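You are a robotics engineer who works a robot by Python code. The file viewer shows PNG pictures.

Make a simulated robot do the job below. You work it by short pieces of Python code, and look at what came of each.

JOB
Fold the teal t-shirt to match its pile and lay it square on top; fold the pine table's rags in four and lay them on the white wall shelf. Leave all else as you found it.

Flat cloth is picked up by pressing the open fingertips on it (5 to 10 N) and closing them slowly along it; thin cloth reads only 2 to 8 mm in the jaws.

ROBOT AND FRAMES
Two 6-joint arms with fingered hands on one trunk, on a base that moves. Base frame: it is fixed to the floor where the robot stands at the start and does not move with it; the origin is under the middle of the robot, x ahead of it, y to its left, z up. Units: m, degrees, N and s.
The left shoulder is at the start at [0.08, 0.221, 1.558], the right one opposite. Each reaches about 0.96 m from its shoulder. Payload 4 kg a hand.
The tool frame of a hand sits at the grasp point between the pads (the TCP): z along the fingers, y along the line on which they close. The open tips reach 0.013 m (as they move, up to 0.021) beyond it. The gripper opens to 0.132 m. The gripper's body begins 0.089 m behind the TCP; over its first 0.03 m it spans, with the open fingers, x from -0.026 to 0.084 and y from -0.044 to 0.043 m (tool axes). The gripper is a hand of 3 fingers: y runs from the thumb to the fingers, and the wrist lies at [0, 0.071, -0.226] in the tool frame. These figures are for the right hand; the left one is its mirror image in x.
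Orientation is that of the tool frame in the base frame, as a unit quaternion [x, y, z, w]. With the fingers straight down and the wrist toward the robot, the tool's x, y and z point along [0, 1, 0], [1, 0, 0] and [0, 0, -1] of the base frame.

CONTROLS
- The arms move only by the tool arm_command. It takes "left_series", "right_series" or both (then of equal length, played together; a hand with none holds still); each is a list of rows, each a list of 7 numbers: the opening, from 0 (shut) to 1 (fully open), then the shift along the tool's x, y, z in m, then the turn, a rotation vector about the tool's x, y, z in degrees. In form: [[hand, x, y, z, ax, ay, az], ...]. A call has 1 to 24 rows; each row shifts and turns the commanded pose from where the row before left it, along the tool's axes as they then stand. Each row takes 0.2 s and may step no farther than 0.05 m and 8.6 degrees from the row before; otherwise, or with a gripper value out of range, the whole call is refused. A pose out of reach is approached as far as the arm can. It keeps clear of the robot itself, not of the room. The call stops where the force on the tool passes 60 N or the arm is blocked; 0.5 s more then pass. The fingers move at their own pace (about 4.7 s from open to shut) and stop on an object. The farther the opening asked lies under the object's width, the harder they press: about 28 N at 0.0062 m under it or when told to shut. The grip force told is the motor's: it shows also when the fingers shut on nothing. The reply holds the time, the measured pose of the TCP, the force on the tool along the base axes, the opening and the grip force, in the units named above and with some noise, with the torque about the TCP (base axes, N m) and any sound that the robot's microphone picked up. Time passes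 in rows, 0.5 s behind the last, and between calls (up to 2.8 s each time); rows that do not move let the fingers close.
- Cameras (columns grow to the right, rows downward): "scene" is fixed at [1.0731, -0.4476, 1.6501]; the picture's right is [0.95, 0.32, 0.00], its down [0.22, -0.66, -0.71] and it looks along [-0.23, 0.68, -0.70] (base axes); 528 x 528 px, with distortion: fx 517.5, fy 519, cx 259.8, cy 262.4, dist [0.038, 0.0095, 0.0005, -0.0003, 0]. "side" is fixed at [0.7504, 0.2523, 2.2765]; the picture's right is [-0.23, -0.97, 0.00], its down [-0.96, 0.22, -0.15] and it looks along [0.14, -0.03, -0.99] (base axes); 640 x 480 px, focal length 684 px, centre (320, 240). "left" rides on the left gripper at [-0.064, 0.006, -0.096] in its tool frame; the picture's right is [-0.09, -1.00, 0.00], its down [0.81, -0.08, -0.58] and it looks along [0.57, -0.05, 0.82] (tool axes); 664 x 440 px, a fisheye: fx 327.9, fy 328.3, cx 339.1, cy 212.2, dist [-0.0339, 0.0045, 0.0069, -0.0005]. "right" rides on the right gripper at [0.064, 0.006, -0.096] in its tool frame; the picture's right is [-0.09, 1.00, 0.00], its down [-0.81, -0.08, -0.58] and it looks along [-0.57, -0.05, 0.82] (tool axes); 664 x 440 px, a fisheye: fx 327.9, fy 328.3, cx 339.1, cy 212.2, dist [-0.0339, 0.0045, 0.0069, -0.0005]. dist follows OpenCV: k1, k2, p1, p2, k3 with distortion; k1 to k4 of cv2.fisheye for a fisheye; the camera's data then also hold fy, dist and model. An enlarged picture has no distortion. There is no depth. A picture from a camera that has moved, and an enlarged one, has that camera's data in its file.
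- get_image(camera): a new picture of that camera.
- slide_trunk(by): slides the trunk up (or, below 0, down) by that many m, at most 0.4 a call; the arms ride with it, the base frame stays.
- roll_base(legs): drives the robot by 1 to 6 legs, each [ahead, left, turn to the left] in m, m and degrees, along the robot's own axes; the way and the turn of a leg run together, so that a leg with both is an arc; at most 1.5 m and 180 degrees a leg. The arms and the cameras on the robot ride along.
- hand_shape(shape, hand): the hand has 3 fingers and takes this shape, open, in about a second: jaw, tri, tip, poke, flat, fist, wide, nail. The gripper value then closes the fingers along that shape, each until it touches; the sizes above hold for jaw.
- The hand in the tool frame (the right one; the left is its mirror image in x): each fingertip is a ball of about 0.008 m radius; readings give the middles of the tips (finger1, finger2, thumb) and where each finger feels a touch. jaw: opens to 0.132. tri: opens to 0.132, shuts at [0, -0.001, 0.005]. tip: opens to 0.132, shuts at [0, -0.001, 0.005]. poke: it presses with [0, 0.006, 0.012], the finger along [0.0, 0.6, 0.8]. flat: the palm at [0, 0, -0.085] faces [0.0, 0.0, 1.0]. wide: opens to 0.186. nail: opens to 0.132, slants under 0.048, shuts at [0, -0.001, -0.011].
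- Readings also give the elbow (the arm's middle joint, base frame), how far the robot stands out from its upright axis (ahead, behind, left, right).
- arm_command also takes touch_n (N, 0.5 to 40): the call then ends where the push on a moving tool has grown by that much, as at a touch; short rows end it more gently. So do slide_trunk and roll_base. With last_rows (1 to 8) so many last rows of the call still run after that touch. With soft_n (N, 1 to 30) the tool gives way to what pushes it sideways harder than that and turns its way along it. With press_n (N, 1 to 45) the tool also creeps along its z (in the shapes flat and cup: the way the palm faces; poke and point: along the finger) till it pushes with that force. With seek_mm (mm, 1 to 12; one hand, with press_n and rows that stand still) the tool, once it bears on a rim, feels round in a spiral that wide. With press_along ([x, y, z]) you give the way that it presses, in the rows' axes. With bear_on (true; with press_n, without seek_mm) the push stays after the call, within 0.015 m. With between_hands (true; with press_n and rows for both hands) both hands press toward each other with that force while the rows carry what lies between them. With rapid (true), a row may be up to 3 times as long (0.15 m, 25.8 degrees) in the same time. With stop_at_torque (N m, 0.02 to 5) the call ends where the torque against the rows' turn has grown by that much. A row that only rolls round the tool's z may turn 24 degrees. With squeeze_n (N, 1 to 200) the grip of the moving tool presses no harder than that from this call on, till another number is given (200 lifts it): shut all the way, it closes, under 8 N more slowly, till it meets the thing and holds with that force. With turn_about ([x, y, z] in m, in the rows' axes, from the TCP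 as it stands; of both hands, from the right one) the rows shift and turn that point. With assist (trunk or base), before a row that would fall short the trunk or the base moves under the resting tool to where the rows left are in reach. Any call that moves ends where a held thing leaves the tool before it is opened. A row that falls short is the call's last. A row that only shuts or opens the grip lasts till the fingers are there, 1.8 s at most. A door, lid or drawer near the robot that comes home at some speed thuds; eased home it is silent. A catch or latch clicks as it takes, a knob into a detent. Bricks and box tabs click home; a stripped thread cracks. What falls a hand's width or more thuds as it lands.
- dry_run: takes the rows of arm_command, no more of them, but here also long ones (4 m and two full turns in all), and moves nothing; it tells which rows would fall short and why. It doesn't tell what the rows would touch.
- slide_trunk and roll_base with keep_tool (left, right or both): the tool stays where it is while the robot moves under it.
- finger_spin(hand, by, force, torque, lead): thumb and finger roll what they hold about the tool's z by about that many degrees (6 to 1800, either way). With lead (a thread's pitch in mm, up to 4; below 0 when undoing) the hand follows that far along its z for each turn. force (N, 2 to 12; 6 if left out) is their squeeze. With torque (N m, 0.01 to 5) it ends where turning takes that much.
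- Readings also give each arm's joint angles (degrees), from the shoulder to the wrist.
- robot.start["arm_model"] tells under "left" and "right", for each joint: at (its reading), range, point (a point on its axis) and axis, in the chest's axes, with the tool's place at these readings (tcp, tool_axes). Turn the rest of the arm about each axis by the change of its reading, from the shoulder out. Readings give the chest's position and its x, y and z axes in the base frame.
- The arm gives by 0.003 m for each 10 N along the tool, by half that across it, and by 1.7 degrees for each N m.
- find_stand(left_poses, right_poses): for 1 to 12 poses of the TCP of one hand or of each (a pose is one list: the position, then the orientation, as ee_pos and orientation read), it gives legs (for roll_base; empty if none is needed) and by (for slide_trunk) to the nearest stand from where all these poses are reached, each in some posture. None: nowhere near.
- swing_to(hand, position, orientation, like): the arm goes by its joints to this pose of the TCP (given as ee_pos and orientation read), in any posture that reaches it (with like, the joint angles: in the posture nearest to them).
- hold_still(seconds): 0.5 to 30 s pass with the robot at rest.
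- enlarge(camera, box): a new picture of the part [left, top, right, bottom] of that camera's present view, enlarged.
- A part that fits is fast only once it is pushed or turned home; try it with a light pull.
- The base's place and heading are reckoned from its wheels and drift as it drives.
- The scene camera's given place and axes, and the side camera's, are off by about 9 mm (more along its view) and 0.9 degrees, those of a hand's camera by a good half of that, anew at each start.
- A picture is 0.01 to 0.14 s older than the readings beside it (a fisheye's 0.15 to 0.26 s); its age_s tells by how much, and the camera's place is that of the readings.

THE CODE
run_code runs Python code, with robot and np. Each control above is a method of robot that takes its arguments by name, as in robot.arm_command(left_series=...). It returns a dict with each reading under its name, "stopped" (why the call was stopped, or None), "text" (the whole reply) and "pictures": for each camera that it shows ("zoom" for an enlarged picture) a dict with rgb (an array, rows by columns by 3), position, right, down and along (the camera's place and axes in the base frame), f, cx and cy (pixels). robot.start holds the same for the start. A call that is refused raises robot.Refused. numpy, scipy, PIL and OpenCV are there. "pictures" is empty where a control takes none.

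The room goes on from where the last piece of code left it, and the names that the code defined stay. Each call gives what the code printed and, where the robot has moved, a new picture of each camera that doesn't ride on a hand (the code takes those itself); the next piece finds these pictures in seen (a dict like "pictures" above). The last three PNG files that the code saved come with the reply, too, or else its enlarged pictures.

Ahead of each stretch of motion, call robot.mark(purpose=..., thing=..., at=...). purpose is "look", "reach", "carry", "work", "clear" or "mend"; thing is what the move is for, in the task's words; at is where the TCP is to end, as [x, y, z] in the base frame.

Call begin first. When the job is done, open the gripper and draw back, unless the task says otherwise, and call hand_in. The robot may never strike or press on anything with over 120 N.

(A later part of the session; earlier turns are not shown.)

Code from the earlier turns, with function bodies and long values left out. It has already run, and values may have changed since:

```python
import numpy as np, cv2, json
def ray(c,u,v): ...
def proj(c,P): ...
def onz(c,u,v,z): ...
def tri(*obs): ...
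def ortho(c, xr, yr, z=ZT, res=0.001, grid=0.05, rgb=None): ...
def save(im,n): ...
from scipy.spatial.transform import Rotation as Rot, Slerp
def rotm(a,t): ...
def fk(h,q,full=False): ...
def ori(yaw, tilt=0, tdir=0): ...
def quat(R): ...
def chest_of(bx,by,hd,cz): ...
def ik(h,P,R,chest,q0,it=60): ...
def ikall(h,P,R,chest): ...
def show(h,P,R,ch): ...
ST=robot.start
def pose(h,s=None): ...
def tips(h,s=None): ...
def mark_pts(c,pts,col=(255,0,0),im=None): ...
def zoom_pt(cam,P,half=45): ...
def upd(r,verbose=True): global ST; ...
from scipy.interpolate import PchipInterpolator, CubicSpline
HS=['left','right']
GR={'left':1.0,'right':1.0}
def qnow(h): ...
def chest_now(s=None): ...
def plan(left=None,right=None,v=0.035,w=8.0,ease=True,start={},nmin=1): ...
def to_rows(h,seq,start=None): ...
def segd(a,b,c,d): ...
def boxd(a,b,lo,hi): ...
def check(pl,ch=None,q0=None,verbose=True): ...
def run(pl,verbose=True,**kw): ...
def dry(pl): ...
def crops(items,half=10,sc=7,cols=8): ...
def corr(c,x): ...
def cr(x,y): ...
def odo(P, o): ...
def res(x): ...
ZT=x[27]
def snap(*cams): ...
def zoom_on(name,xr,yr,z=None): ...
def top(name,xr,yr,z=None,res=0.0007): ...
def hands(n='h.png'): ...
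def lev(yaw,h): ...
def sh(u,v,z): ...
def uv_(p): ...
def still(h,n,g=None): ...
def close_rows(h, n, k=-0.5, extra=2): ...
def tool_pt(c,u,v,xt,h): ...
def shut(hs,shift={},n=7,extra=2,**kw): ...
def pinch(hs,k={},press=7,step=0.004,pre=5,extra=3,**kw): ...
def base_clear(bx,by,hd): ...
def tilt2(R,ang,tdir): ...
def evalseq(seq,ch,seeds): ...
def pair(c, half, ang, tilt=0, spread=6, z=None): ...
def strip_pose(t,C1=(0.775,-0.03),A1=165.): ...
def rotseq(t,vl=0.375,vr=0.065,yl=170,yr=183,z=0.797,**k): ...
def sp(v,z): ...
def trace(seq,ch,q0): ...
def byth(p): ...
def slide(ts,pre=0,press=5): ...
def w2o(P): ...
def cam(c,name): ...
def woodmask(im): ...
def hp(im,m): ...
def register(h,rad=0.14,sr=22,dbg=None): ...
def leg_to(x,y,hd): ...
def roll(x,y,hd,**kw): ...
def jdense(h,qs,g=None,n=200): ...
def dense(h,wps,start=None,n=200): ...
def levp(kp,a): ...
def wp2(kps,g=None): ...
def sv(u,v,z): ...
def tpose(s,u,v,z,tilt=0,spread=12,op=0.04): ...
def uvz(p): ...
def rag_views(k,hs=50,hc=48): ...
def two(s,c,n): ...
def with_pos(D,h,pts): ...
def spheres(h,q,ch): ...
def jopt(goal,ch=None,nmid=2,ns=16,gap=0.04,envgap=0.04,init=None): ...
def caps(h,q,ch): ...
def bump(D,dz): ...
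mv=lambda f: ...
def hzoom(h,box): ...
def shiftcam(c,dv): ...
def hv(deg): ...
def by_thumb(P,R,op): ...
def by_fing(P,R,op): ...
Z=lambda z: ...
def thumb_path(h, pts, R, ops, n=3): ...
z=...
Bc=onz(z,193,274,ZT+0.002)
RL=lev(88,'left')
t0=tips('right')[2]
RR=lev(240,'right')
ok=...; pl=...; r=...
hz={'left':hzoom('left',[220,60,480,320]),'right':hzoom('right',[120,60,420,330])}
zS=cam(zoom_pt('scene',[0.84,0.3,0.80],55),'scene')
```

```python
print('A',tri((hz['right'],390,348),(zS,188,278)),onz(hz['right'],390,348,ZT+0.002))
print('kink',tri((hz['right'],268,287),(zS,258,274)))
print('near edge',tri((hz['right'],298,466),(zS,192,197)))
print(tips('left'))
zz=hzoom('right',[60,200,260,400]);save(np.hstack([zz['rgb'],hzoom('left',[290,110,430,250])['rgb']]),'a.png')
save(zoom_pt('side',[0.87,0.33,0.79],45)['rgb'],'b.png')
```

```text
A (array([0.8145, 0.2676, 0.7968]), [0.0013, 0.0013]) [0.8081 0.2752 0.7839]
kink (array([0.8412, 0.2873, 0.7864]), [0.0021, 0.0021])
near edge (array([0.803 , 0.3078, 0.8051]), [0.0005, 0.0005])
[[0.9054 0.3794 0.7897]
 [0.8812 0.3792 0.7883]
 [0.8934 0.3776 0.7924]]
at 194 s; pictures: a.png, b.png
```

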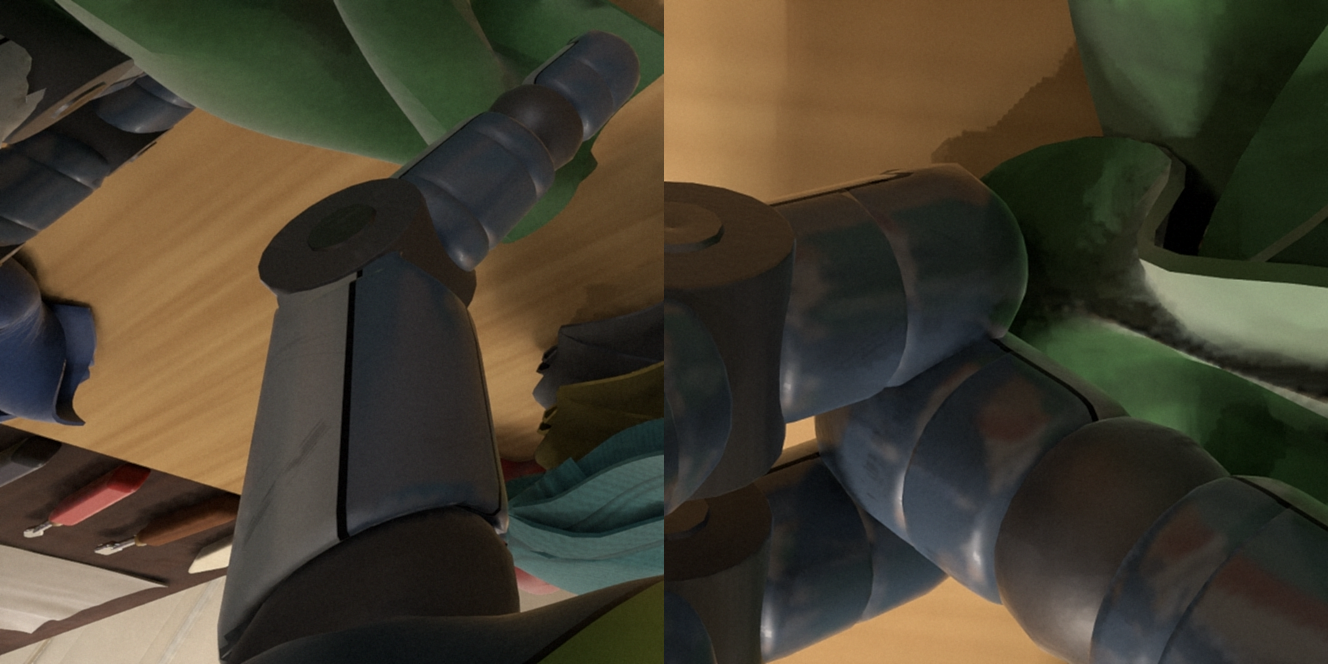

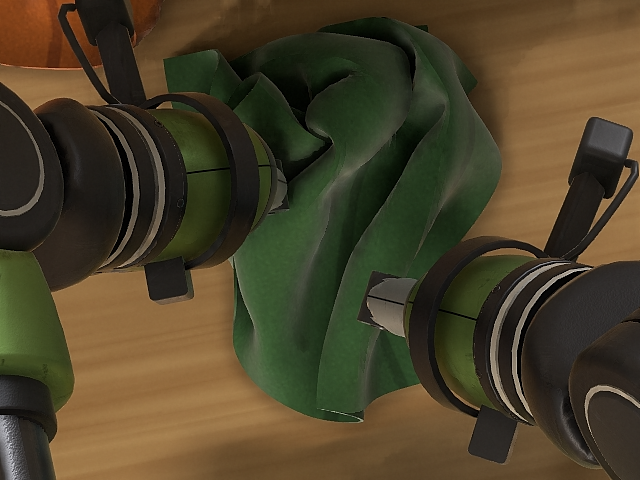

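```python
t0=tips('right')[2];seqR=[];tt=t0+[0.0015,0.002,-0.001]
for o in [0.056,0.05,0.044,0.038,0.032,0.026,0.02,0.015,0.011]:
    span=o+0.017;tl=np.degrees(np.arcsin((tt[2]-0.7915-0.001)/span));R=ori(236,tl,56);seqR.append((by_thumb(tt,R,o),R,o/0.132))
print(tl)
for o in [0.007,0.003,0,0,0]: seqR.append((by_thumb(tt,R,o-0.004),R,o/0.132))
R0=pose('right')[1];Rm=Slerp([0,1],Rot.from_matrix([R0,seqR[0][1]]))(0.5).as_matrix()
pl={'right':[(by_thumb(t0,Rm,0.061),Rm,0.061/0.132)]+seqR}
print(max(np.linalg.norm(x[4:]) for x in to_rows('right',pl['right'])));ok,q=check(pl)
robot.mark(purpose='reach',thing='green rag',at=seqR[-1][0].tolist())
r=run(pl);print(ST['right_fingertips'])
hz={'right':hzoom('right',[200,60,480,330])};save(hz['right']['rgb'],'h.png')
zS=cam(zoom_pt('scene',[0.84,0.3,0.80],55),'scene');save(zS['rgb'],'a.png')
```

```text
29.284893783555745
6.360590412412466
rows 15 bad [] 0 margin {'right': (38, 5, 0)} dq {'right': 10} arms (np.float64(0.035), 'fing', 'fing', 12) env (np.float64(0.023), 'R', 'fing', 'pile', 1) qend {'right': [-23, 10, 65, 76, -31, 94]}
t 197.5 stopped None
  left [0.8934 0.3772 0.7936] F [-0.1, 1.1, 5.2] open 0.0 ff 28.2 q [3.3, 33.1, 0.0, 38.3, 39.4, -78.5, 74.2]
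  right [0.8237 0.279  0.8061] F [0.6, 0.9, -0.1] open 0.0 ff 27.8 q [-23.6, 9.1, 0.0, 65.6, 75.5, -31.6, 93.9]
  >> ["right joints allow a turn about the tool's z of: [20.0, -310.0]"]
[[0.0122, 0.002, 0.0048], [-0.012, 0.0022, 0.0049], [0.0, -0.0019, 0.003]]
at 199 s; pictures: scene, side, h.png, a.png
```

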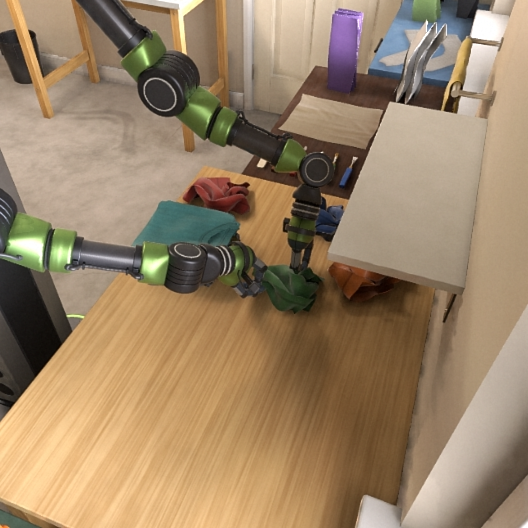

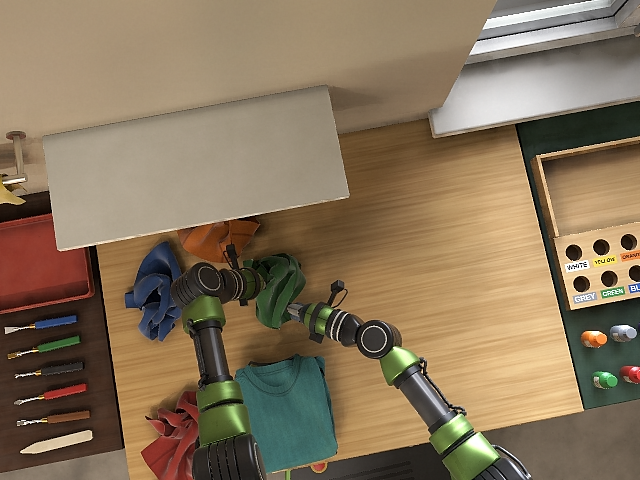

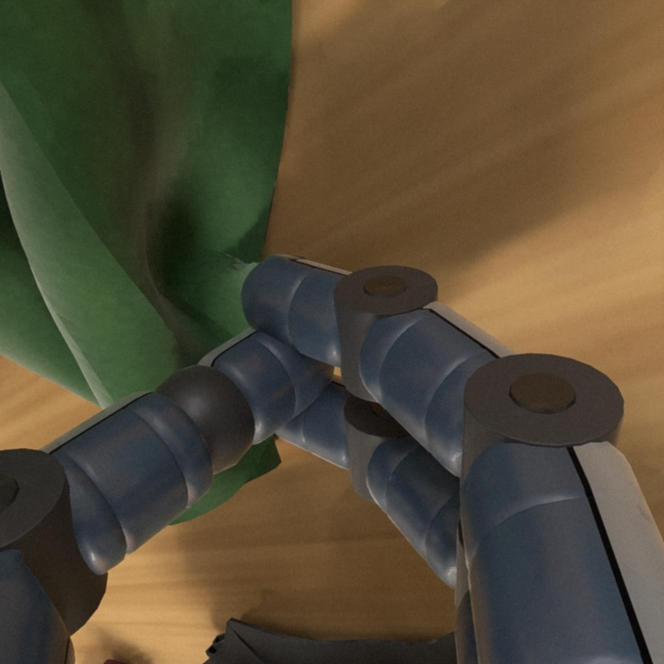

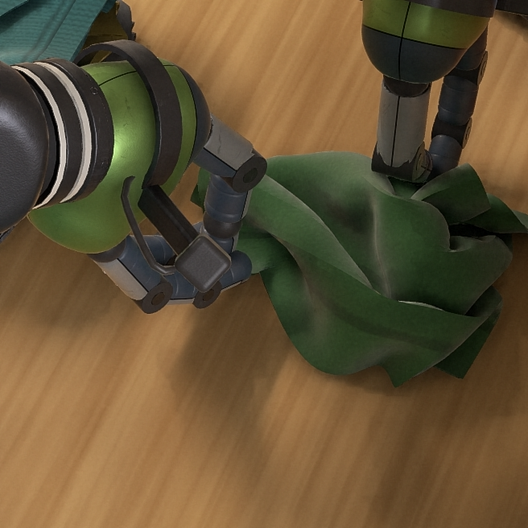

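```python
pL,RL=pose('left');pR,RR=pose('right')
pl=plan(left=[(pL+[0,0.012,0.02],RL,0.022),(pL+[0,0.022,0.04],ori(92,12,272),0.022)],right=[(pR+[-0.008,-0.012,0.012],RR,0.022),(pR+[-0.014,-0.022,0.03],ori(236,15,56),0.022)],v=0.014)
ok,q=check(pl);robot.mark(purpose='mend',thing='green rag',at=pl['left'][-1][0].tolist());r=run(pl)
hz={'left':hzoom('left',[240,20,540,320]),'right':hzoom('right',[130,20,430,320])};save(np.hstack([hz[h]['rgb'] for h in HS]),'h.png')
zS=cam(zoom_pt('scene',[0.84,0.3,0.80],55),'scene');zT=cam(zoom_pt('side',[0.87,0.33,0.79],50),'side');two(zT,zS,'a.png')
```

```text
rows 5 bad [] 0 margin {'left': (28, 4, 4), 'right': (42, 5, 4)} dq {'left': 6, 'right': 15} arms (np.float64(0.043), 'fing', 'fing', 0) env (np.float64(0.018), 'L', 'fing', 'blue', 4) qend {'left': [11, 33, 42, 51, -87, 73], 'right': [-25, 9, 77, 39, -43, 130]}
t 200.8 stopped None
  left [0.8927 0.3992 0.8319] F [-0.3, 0.4, -0.3] open 0.0217 ff 0.1 q [10.9, 31.5, 0.0, 44.2, 51.1, -88.0, 73.0]
  right [0.8096 0.2564 0.836 ] F [-0.3, 0.7, 0.3] open 0.0224 ff 0.0 q [-24.9, 8.4, 0.0, 78.2, 38.7, -42.5, 130.2]
  >> ["left joints allow a turn about the tool's z of: [30.0, -80.0]", "right joints allow a turn about the tool's z of: [20.0, -320.0]"]
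at 201 s; pictures: scene, side, h.png, a.png
```

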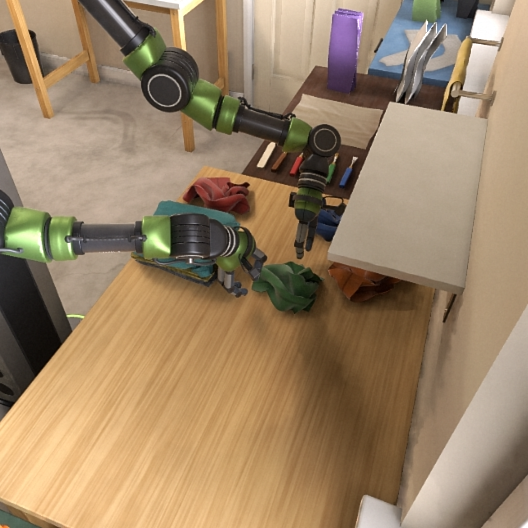

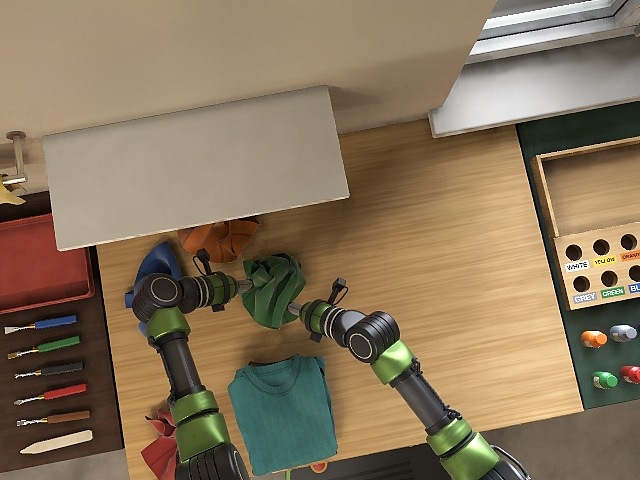

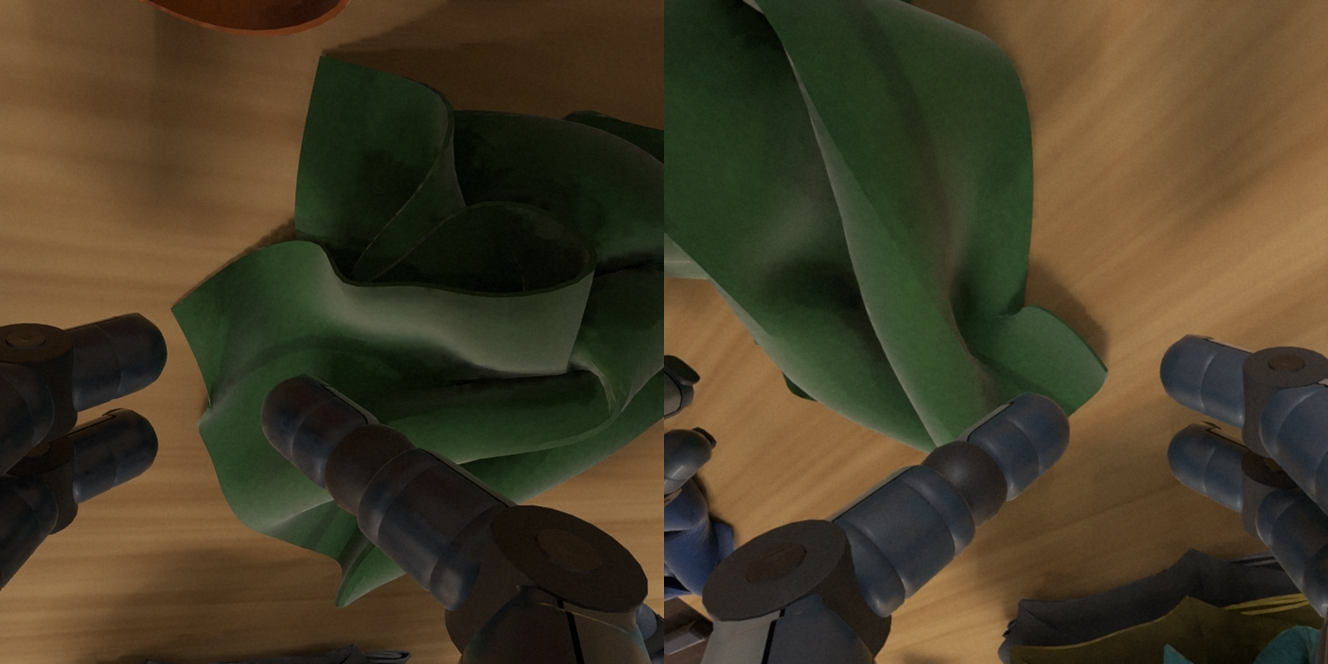

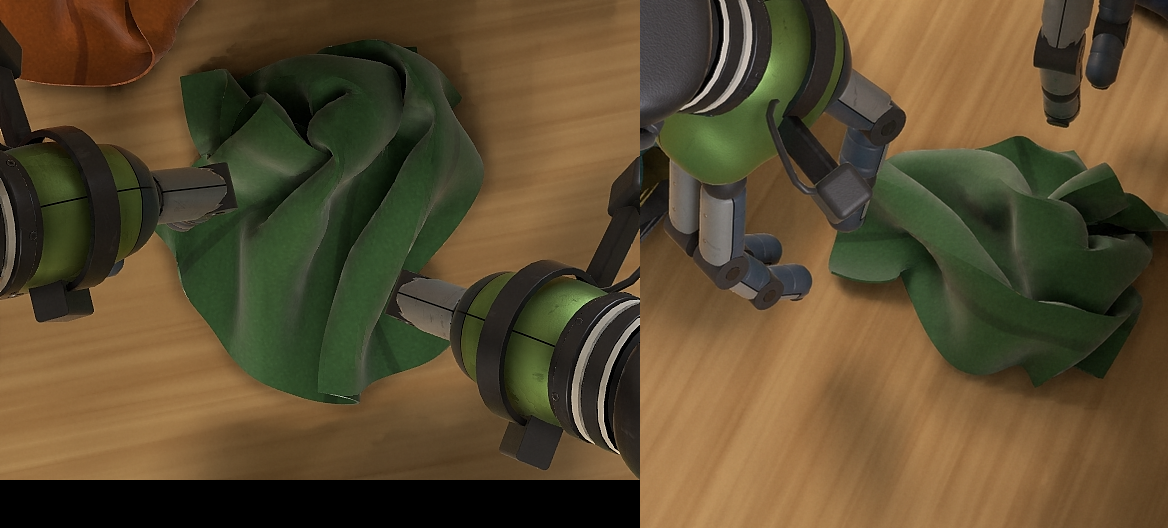

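```python
print('B',onz(hz['left'],172,309,ZT+0.002),tri((hz['left'],172,309),(zS,435,152)))
print('B edges',onz(hz['left'],295,242,ZT+0.01),onz(hz['left'],210,400,ZT+0.003), tri((hz['left'],200,428),(zT,160,232)))
print('A',tri((hz['right'],443,372),(zS,190,270)),onz(hz['right'],443,372,ZT+0.002))
print('A kink',tri((hz['right'],362,306),(zS,262,272)), 'near edge',onz(zS,200,225,0.80),tri((zT,358,402),(zS,232,168)))
```

```text
B [0.8988 0.4002 0.7839] (array([0.8982, 0.3995, 0.7807]), [0.0006, 0.0006])
B edges [0.921  0.3716 0.7919] [0.8701 0.3857 0.7849] (array([0.8847, 0.3943, 0.8195]), [0.0041, 0.0041])
A (array([0.8124, 0.276 , 0.7912]), [0.0011, 0.0011]) [0.8098 0.2803 0.7839]
A kink (array([0.8421, 0.293 , 0.7802]), [0.0022, 0.0022]) near edge [0.811  0.2972 0.8   ] (array([0.8054, 0.3256, 0.8083]), [0.0111, 0.0111])
at 201 s; pictures: none, as the robot has not moved
```

```python
def pin_pinch(h,F,yaw,op=0.024,press=7,land=True,spread=0):
    # fingers land on F (xy), thumb then spreads inward onto the cloth; both close along it
    Rt=ori(yaw,15,yaw+180);F=np.array([F[0],F[1],0.])
    if land:
        pl=plan(**{h:[(by_fing(F+Z(0.818),Rt,0.01),Rt,0.01),(by_fing(F+Z(0.7965),Rt,0.01),Rt,0.01)]},v=0.012);ok,q=check(pl)
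        if not ok: return
        r=run(pl,verbose=False)
    f0=by_fing(F+Z(0.7965),Rt,0.01);seq=[(f0,Rt,0.01/0.132)]*3
    for s in (0.25,0.5,0.75,1):
        o=0.01+s*(op-0.01);R=ori(yaw,15-16.5*s,yaw+180);seq.append((by_fing(F+Z(0.7965),R,o),R,o/0.132))
    seq+=seq[-1:]*2
    return run({h:seq},press_n=press)
robot.mark(purpose='mend',thing='green rag',at=[0.892,0.368,0.795])
r=pin_pinch('left',[0.895,0.383],80)
z=hzoom('left',[220,60,480,320]);save(z['rgb'],'h.png');print(tips('left'))
save(zoom_pt('scene',[0.87,0.35,0.80],45)['rgb'],'a.png')
```

```text
rows 6 bad [('left', 3, np.float64(0.005)), ('left', 4, np.float64(0.015)), ('left', 5, np.float64(0.02))] 3 margin {'left': (4, 2, 3)} dq {'left': 20} arms (np.float64(0.045), 'fing', 'fing', 5) env (np.float64(0.021), 'L', 'fing', 'blue', 0) qend {'left': [9, 48, 8, 51, -83, 52]}
[[0.9041 0.4166 0.8236]
 [0.8805 0.4164 0.8228]
 [0.893  0.3792 0.8316]]
at 201 s; pictures: h.png, a.png
```

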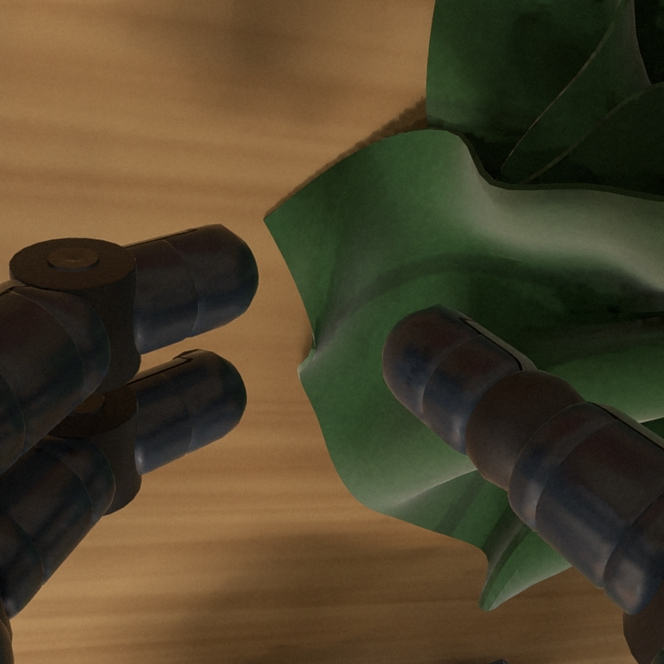

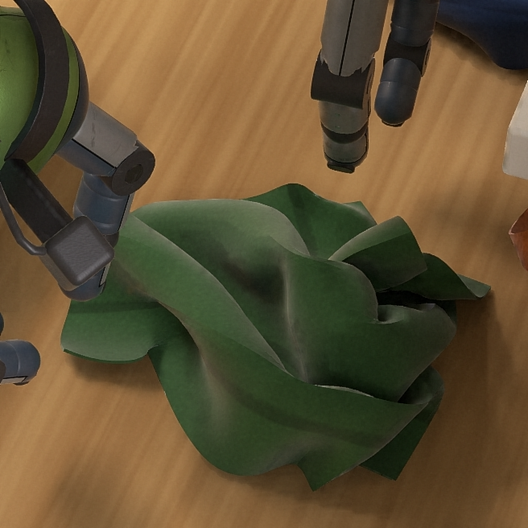

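```python
r=upd(robot.slide_trunk(by=-0.07,keep_tool='both'),False)
r=pin_pinch('left',[0.895,0.383],82)
z=hzoom('left',[220,60,480,320]);save(z['rgb'],'h.png');print(tips('left'))
save(zoom_pt('scene',[0.87,0.35,0.80],45)['rgb'],'a.png')
```

```text
rows 6 bad [] 0 margin {'left': (16, 4, 2)} dq {'left': 5} arms (np.float64(0.053), 'fing', 'fing', 2) env (np.float64(0.021), 'L', 'fing', 'blue', 0) qend {'left': [9, 34, 45, 52, -97, 72]}
  >> ["left joints allow a turn about the tool's z of: [40.0, -90.0]"]
t 206.7 stopped None
  left [0.892  0.3607 0.7916] F [-0.6, 0.7, 0.7] open 0.019 ff 7.3 q [1.4, 28.9, 0.0, 57.3, 37.7, -92.6, 80.4]
  right [0.8098 0.2571 0.836 ] F [0.2, 0.8, 0.3] open 0.0224 ff 0.0 q [-25.0, 7.7, 0.0, 90.6, 32.4, -52.0, 139.5]
  >> ["left joints allow a turn about the tool's z of: [80.0, -80.0]"]
[[0.9056 0.3703 0.7904]
 [0.8823 0.3742 0.7894]
 [0.8904 0.3547 0.7932]]
at 207 s; pictures: scene, side, h.png, a.png
```

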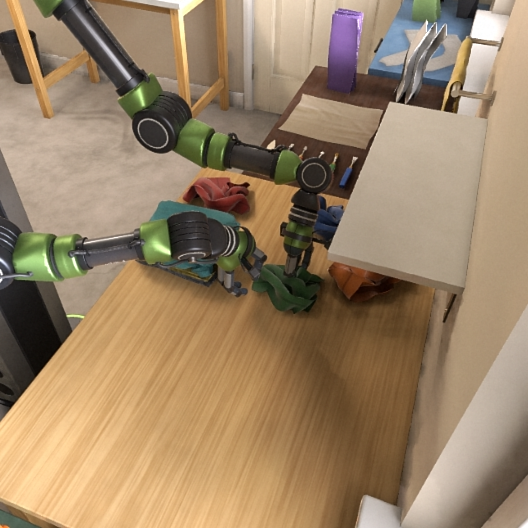

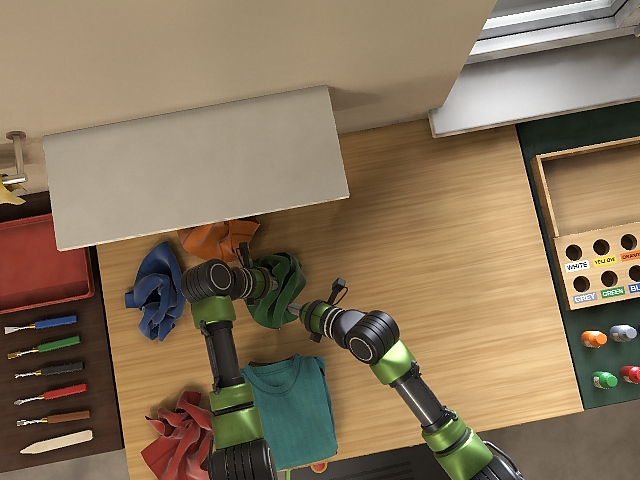

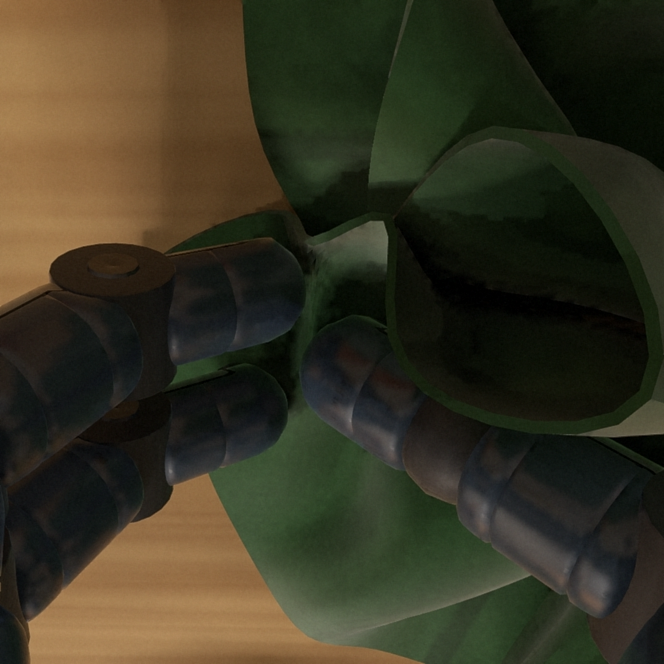

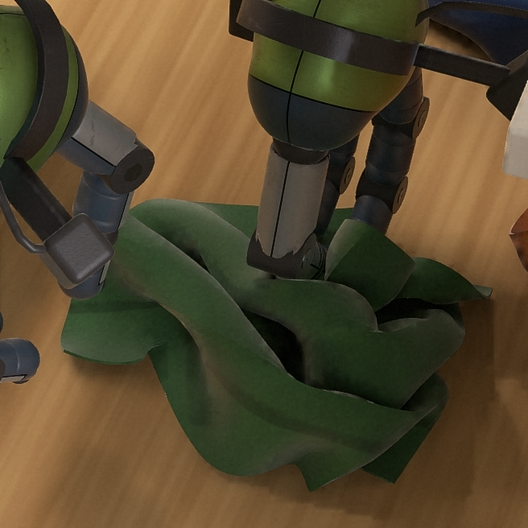

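```python
print(ST['text'][:900])
pL,RL=pose('left')
pl={'left':[(pL+[0,0.002,0.004],RL,0.024/0.132),(pL+[0,0.003,0.008],RL,0.024/0.132)]+[(pL+[0,0.003,0.008],RL,0.024/0.132)]*2}
r=run(pl);print(tips('left'),ST['left_fingertips'])
z=hzoom('left',[220,60,480,320]);save(z['rgb'],'h.png')
```

```text
time_s: 206.7
left_ee_pos: [0.892, 0.3607, 0.7916]
left_orientation: [0.07, 0.997, 0.015, 0.0]
left_contact_force: [-0.6, 0.7, 0.7]
left_mean force: [-0.16, 0.66, 3.78]
left_ft_torque: [-0.08, -0.09, 0.02]
left_opening: 0.019
left_finger_force: 7.3
left_shape: jaw
left_fingertips: [[-0.0121, 0.0114, 0.0015], [0.0115, 0.0119, 0.0026], [0.0008, -0.0061, -0.0018]]
left_joint angles: [1.4, 28.9, 0.0, 57.3, 37.7, -92.6, 80.4]
left_elbow: [0.56, 0.416, 1.082]
right_ee_pos: [0.8098, 0.2571, 0.836]
right_orientation: [0.948, -0.29, 0.039, -0.125]
right_contact_force: [0.2, 0.8, 0.3]
right_mean force: [0.36, 0.37, 0.28]
right_ft_torque: [-0.12, 0.04, -0.02]
right_opening: 0.0224
right_finger_force: 0.0
right_shape: jaw
right_fingertips: [[0.012, 0.0194, 0.0053], [-0.0123, 0.0189, 0.0048], [0.0005, -0.02, 0.0036]]
right_joint angles: [-25.0, 7.7, 0.0, 90.6, 32.4, -52.0, 139.5]
right_elbow: [0.423,
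t 208.6 stopped None
  left [0.8917 0.3629 0.7992] F [-0.1, 0.5, -0.6] open 0.0247 ff 0.1 q [1.6, 28.6, 0.0, 59.0, 37.8, -93.9, 81.1]
  right [0.8095 0.257  0.8361] F [0.3, 0.2, 0.5] open 0.0224 ff 0.1 q [-25.0, 7.6, 0.0, 90.6, 32.4, -52.0, 139.5]
  >> ["left joints allow a turn about the tool's z of: [260.0, -80.0]"]
[[0.9071 0.3814 0.7942]
 [0.8823 0.3841 0.7954]
 [0.8889 0.3419 0.7947]] [[-0.0127, 0.0203, 0.0056], [0.0123, 0.0196, 0.0044], [-0.0002, -0.0213, 0.0039]]
at 209 s; pictures: scene, side, h.png
```

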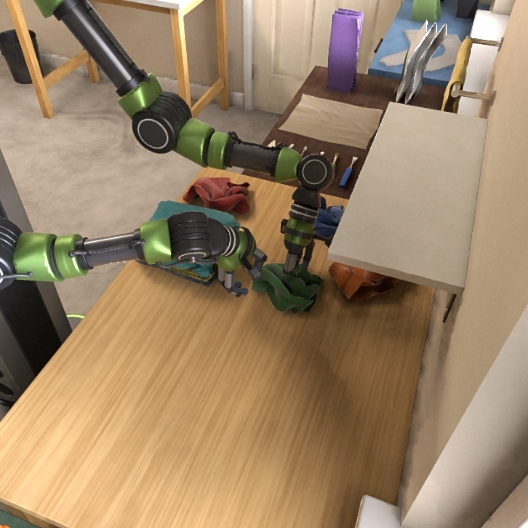

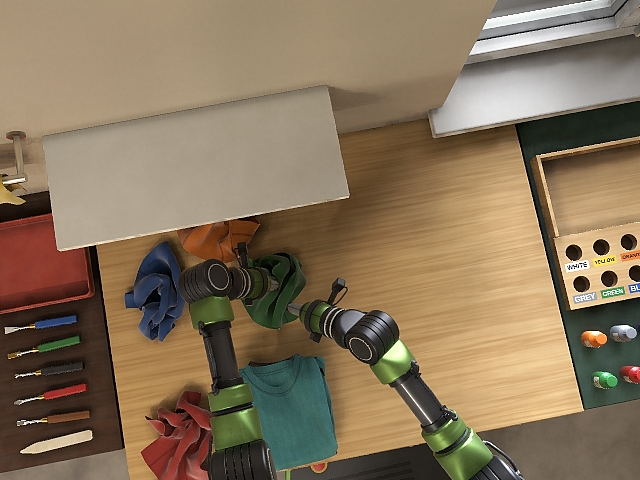

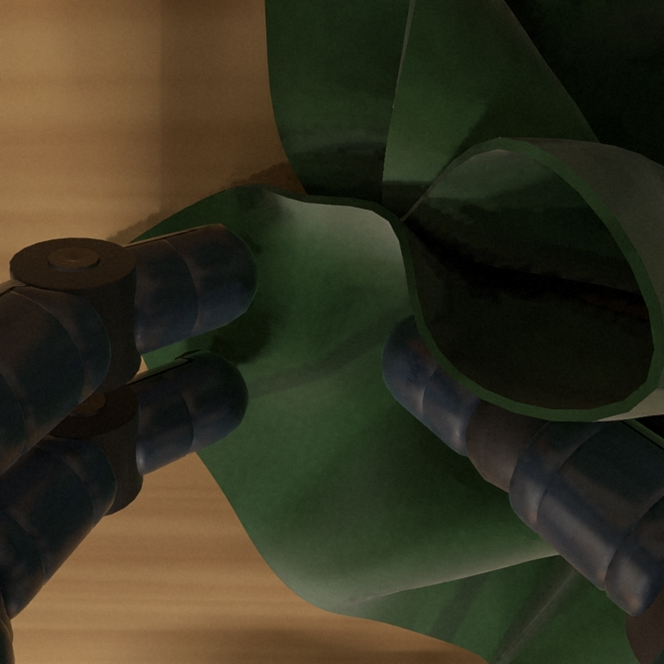

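```python
print(onz(z,95,265,ZT+0.003))
pL,RL=pose('left')
r=run({'left':[(pL+[0.001,0.007,0.002],RL,0.021/0.132),(pL+[0.0015,0.013,0.002],RL,0.021/0.132)]},verbose=False)
robot.mark(purpose='work',thing='green rag',at=pose('left')[0].tolist())
r=pinch(['left'],pre=5,press=8,step=0.0035)
z=hzoom('left',[220,60,480,320]);save(z['rgb'],'h.png')
save(zoom_pt('scene',[0.87,0.35,0.80],45)['rgb'],'a.png')
```

```text
[0.9046 0.4014 0.7849]
  >> ["left joints allow a turn about the tool's z of: [260.0, -80.0]"]
t 213.5 stopped None
  left [0.8947 0.3772 0.7908] F [0.3, 1.5, 7.7] open 0.0042 ff 28.2 q [3.1, 29.7, 0.0, 55.7, 37.5, -92.9, 78.5]
  right [0.8091 0.257  0.8362] F [0.3, 0.2, 0.0] open 0.0224 ff 0.0 q [-25.0, 7.7, 0.0, 90.5, 32.4, -52.0, 139.5]
left [[-0.0122, 0.0015, 0.0008], [0.011, 0.0022, 0.0014], [-0.0003, -0.0021, -0.0004]]
at 214 s; pictures: scene, side, h.png, a.png
```

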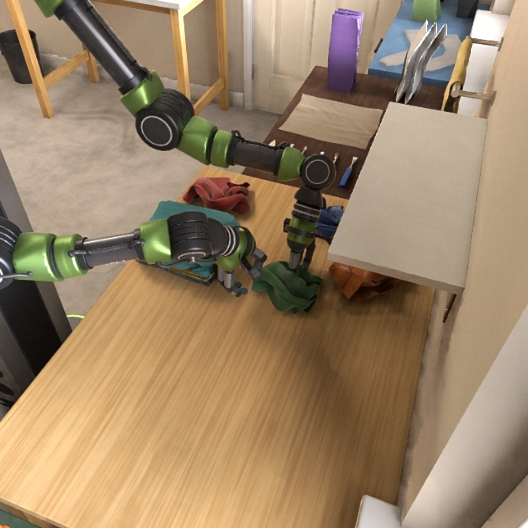

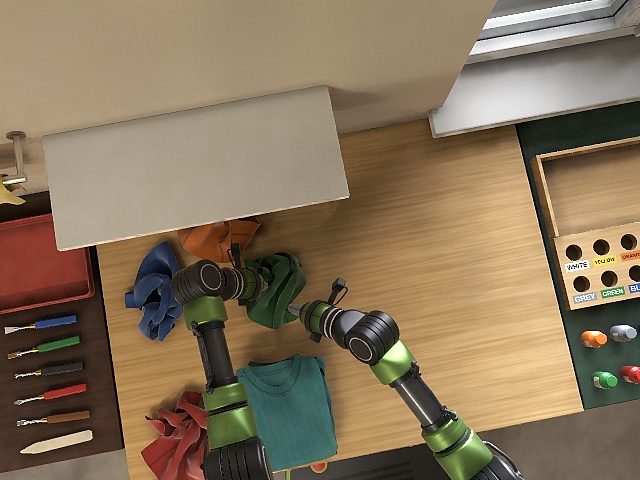

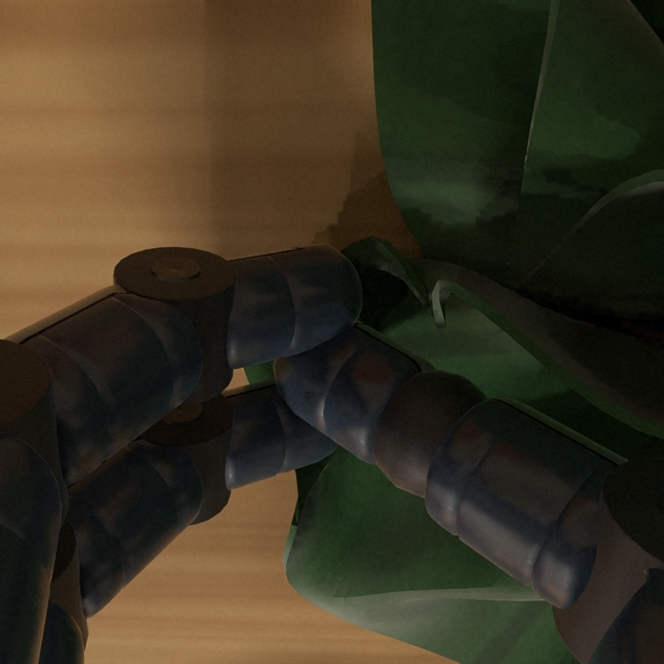

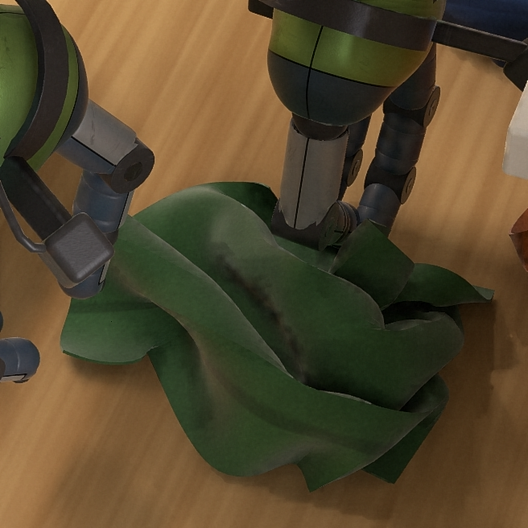

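```python
pL,RL=pose('left')
r=run(plan(left=[(pL+[0,0.012,0.028],ori(88,10,268))],v=0.008))
print(ST['left_fingertips'])
z=hzoom('left',[220,60,480,320]);save(z['rgb'],'h.png')
save(zoom_pt('scene',[0.87,0.35,0.80],45)['rgb'],'a.png')
```

```text
t 215.0 stopped stopped in row 5 (left hand): the held thing left the tool; the commanded pose is now the measured one
  left [0.8938 0.3883 0.8135] F [0.0, 0.6, -1.1] open 0.0 ff 4.7 q [8.6, 29.6, 0.0, 57.1, 48.3, -96.1, 80.3]
  right [0.8095 0.2571 0.8362] F [0.0, 0.4, 0.0] open 0.0224 ff 0.0 q [-25.0, 7.6, 0.0, 90.6, 32.4, -52.0, 139.5]
  >> ["left joints allow a turn about the tool's z of: [260.0, -80.0]", 'stopped in row 5 (left hand): the held thing left the tool; the commanded pose is now the measured one']
[[-0.0117, 0.0019, 0.0042], [0.0125, 0.0014, 0.0048], [-0.0008, -0.0022, 0.0016]]
at 215 s; pictures: scene, side, h.png, a.png
```

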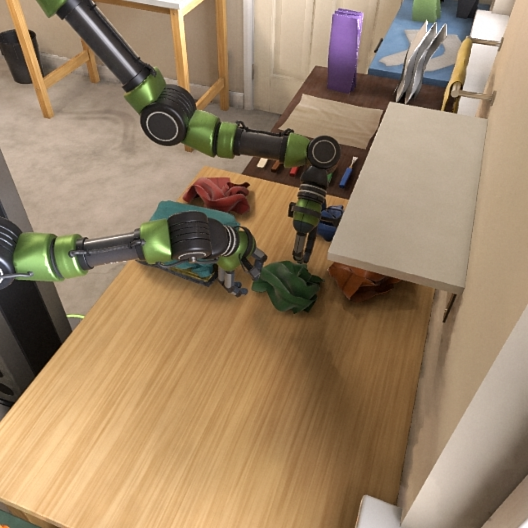

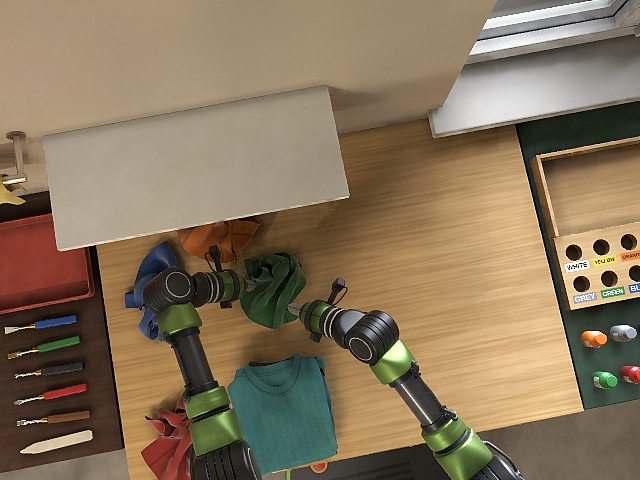

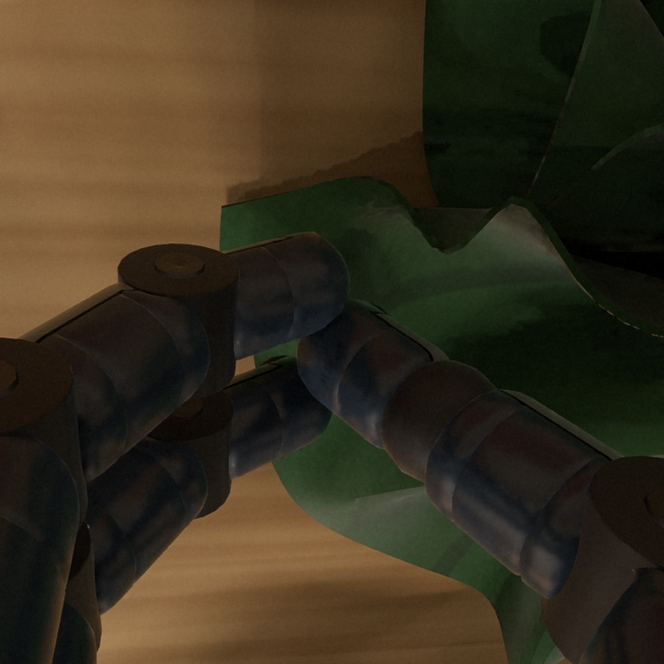

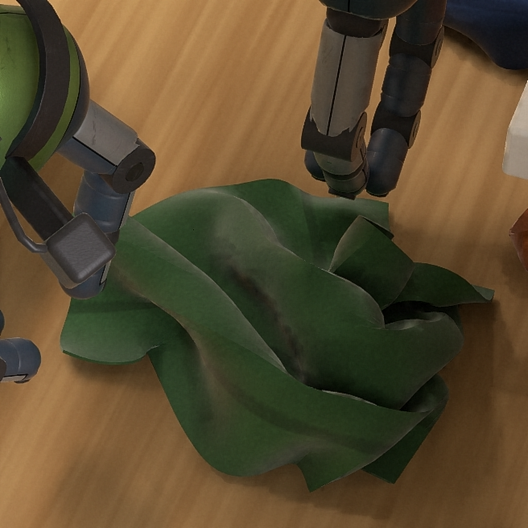

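```python
GR['left']=0.0
zS=cam(zoom_pt('scene',[0.87,0.35,0.80],45),'scene')
print('B',tri((z,222,207),(zS,388,203)),onz(z,222,207,ZT+0.002))
print(onz(z,370,180,ZT+0.008),onz(z,255,360,ZT+0.004),onz(z,290,500,ZT+0.015))
print(tri((z,520,200),(zS,358,217)))
pl_=snap('left')['left'];save(ortho(pl_,(0.78,0.97),(0.27,0.45),ZT+0.005,0.0003,0.02),'a.png')
```

```text
B (array([0.9091, 0.4013, 0.7823]), [0.0, 0.0]) [0.9097 0.4014 0.7839]
[0.9165 0.376  0.7899] [0.8777 0.3953 0.7859] [0.8478 0.3885 0.7969]
(array([0.9131, 0.3583, 0.8119]), [0.0074, 0.0074])
at 215 s; pictures: a.png
```

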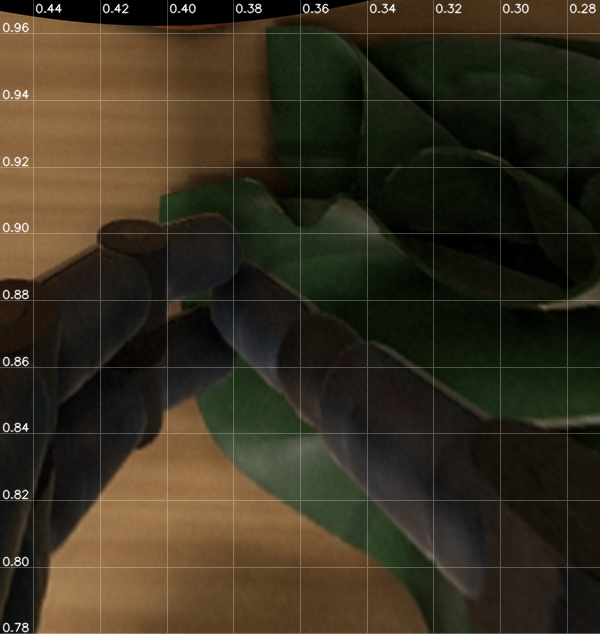

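```python
def pinch2(hs,press=8,step=0.004,pre=5,extra=3,ramp=7,k={}):
    n=int(np.ceil(max(GR[h] for h in hs)*0.132/step));n=min(n,24-pre-extra);pl={}
    for h in hs:
        p0,R0=pose(h);o0=GR[h]*0.132;seq=[(p0,R0,GR[h])]*pre;yd=np.degrees(np.arctan2(R0[1,1],R0[0,1]))
        for i in range(1,n+1):
            o=o0*(1-i/n);f=np.clip((0.034-o)/0.034,0,1)**1.5
            seq.append((p0+hv(yd)*k.get(h,0)*(o0-o),tilt2(R0,ramp*f,yd),o/0.132))
        pl[h]=seq+seq[-1:]*extra
    r=run(pl,press_n=press)
    for h in hs: print(h,r[h+'_fingertips'])
    return r
R=ori(93,2.5,93);op=0.034;F=np.array([0.891,0.391,0])
pl=plan(left=[(by_fing(F+Z(0.822),R,op),R,op),(by_fing(F+Z(0.799),R,op),R,op)],v=0.007);ok,q=check(pl)
robot.mark(purpose='mend',thing='green rag',at=pl['left'][-1][0].tolist());r=run(pl)
z=hzoom('left',[200,60,480,320]);save(z['rgb'],'h.png');print(tips('left'))
```

```text
rows 9 bad [] 0 margin {'left': (20, 4, 0)} dq {'left': 4} arms (np.float64(0.046), 'palm', 'fing', 7) env (np.float64(0.023), 'R', 'fing', 'pile', 0) qend {'left': [2, 27, 62, 37, -88, 91]}
t 217.3 stopped None
  left [0.8923 0.3654 0.8028] F [-0.1, 0.3, -0.2] open 0.0334 ff 0.2 q [1.6, 26.0, 0.0, 63.9, 37.4, -88.6, 91.1]
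  right [0.8095 0.257  0.8361] F [0.3, 0.5, 0.4] open 0.0224 ff 0.1 q [-25.0, 7.6, 0.0, 90.6, 32.4, -52.0, 139.5]
  >> ["left joints allow a turn about the tool's z of: [270.0, -70.0]"]
[[0.9025 0.3914 0.799 ]
 [0.8784 0.39   0.7987]
 [0.8938 0.3395 0.7977]]
at 217 s; pictures: scene, side, h.png
```

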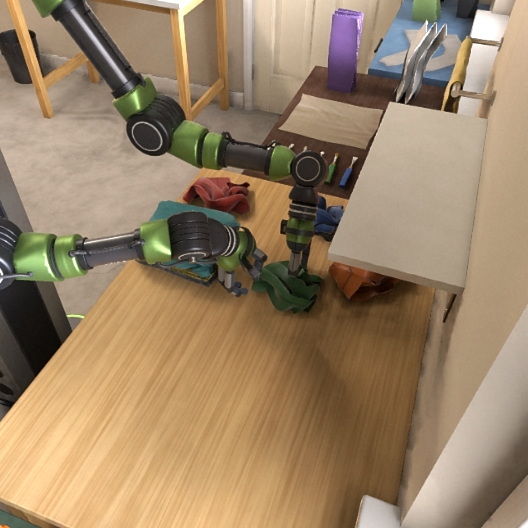

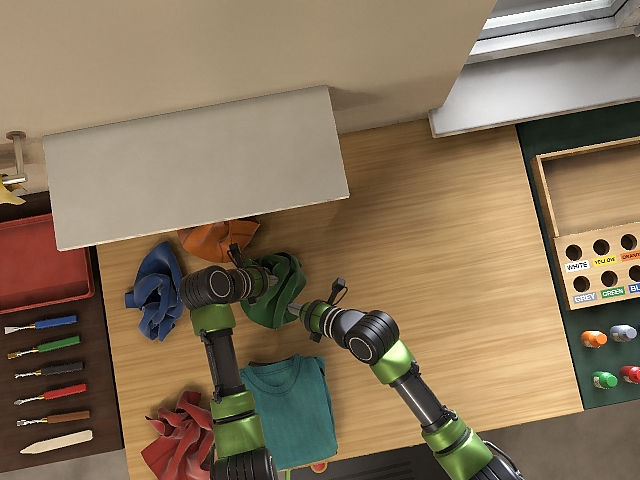

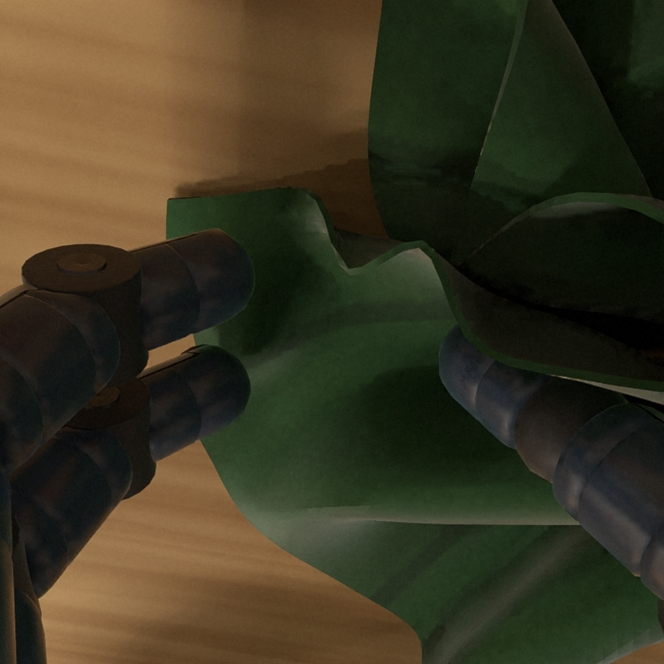

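```python
robot.mark(purpose='work',thing='green rag',at=pose('left')[0].tolist())
r=pinch2(['left'],pre=6)
z=hzoom('left',[200,60,480,320]);save(z['rgb'],'h.png')
save(zoom_pt('scene',[0.87,0.35,0.80],45)['rgb'],'a.png')
```

```text
t 221.2 stopped None
  left [0.8939 0.3662 0.7912] F [0.0, 0.3, 8.7] open 0.0133 ff 28.4 q [-1.2, 26.7, 0.0, 61.8, 30.5, -85.8, 92.7]
  right [0.8092 0.2567 0.8364] F [0.2, 0.2, 0.2] open 0.0224 ff 0.0 q [-25.0, 7.7, 0.0, 90.5, 32.4, -52.0, 139.5]
  >> ["left joints allow a turn about the tool's z of: [60.0, -70.0]"]
left [[-0.0122, 0.0099, 0.0026], [0.0122, 0.0062, 0.0038], [0.0004, -0.0061, -0.001]]
at 221 s; pictures: scene, side, h.png, a.png
```

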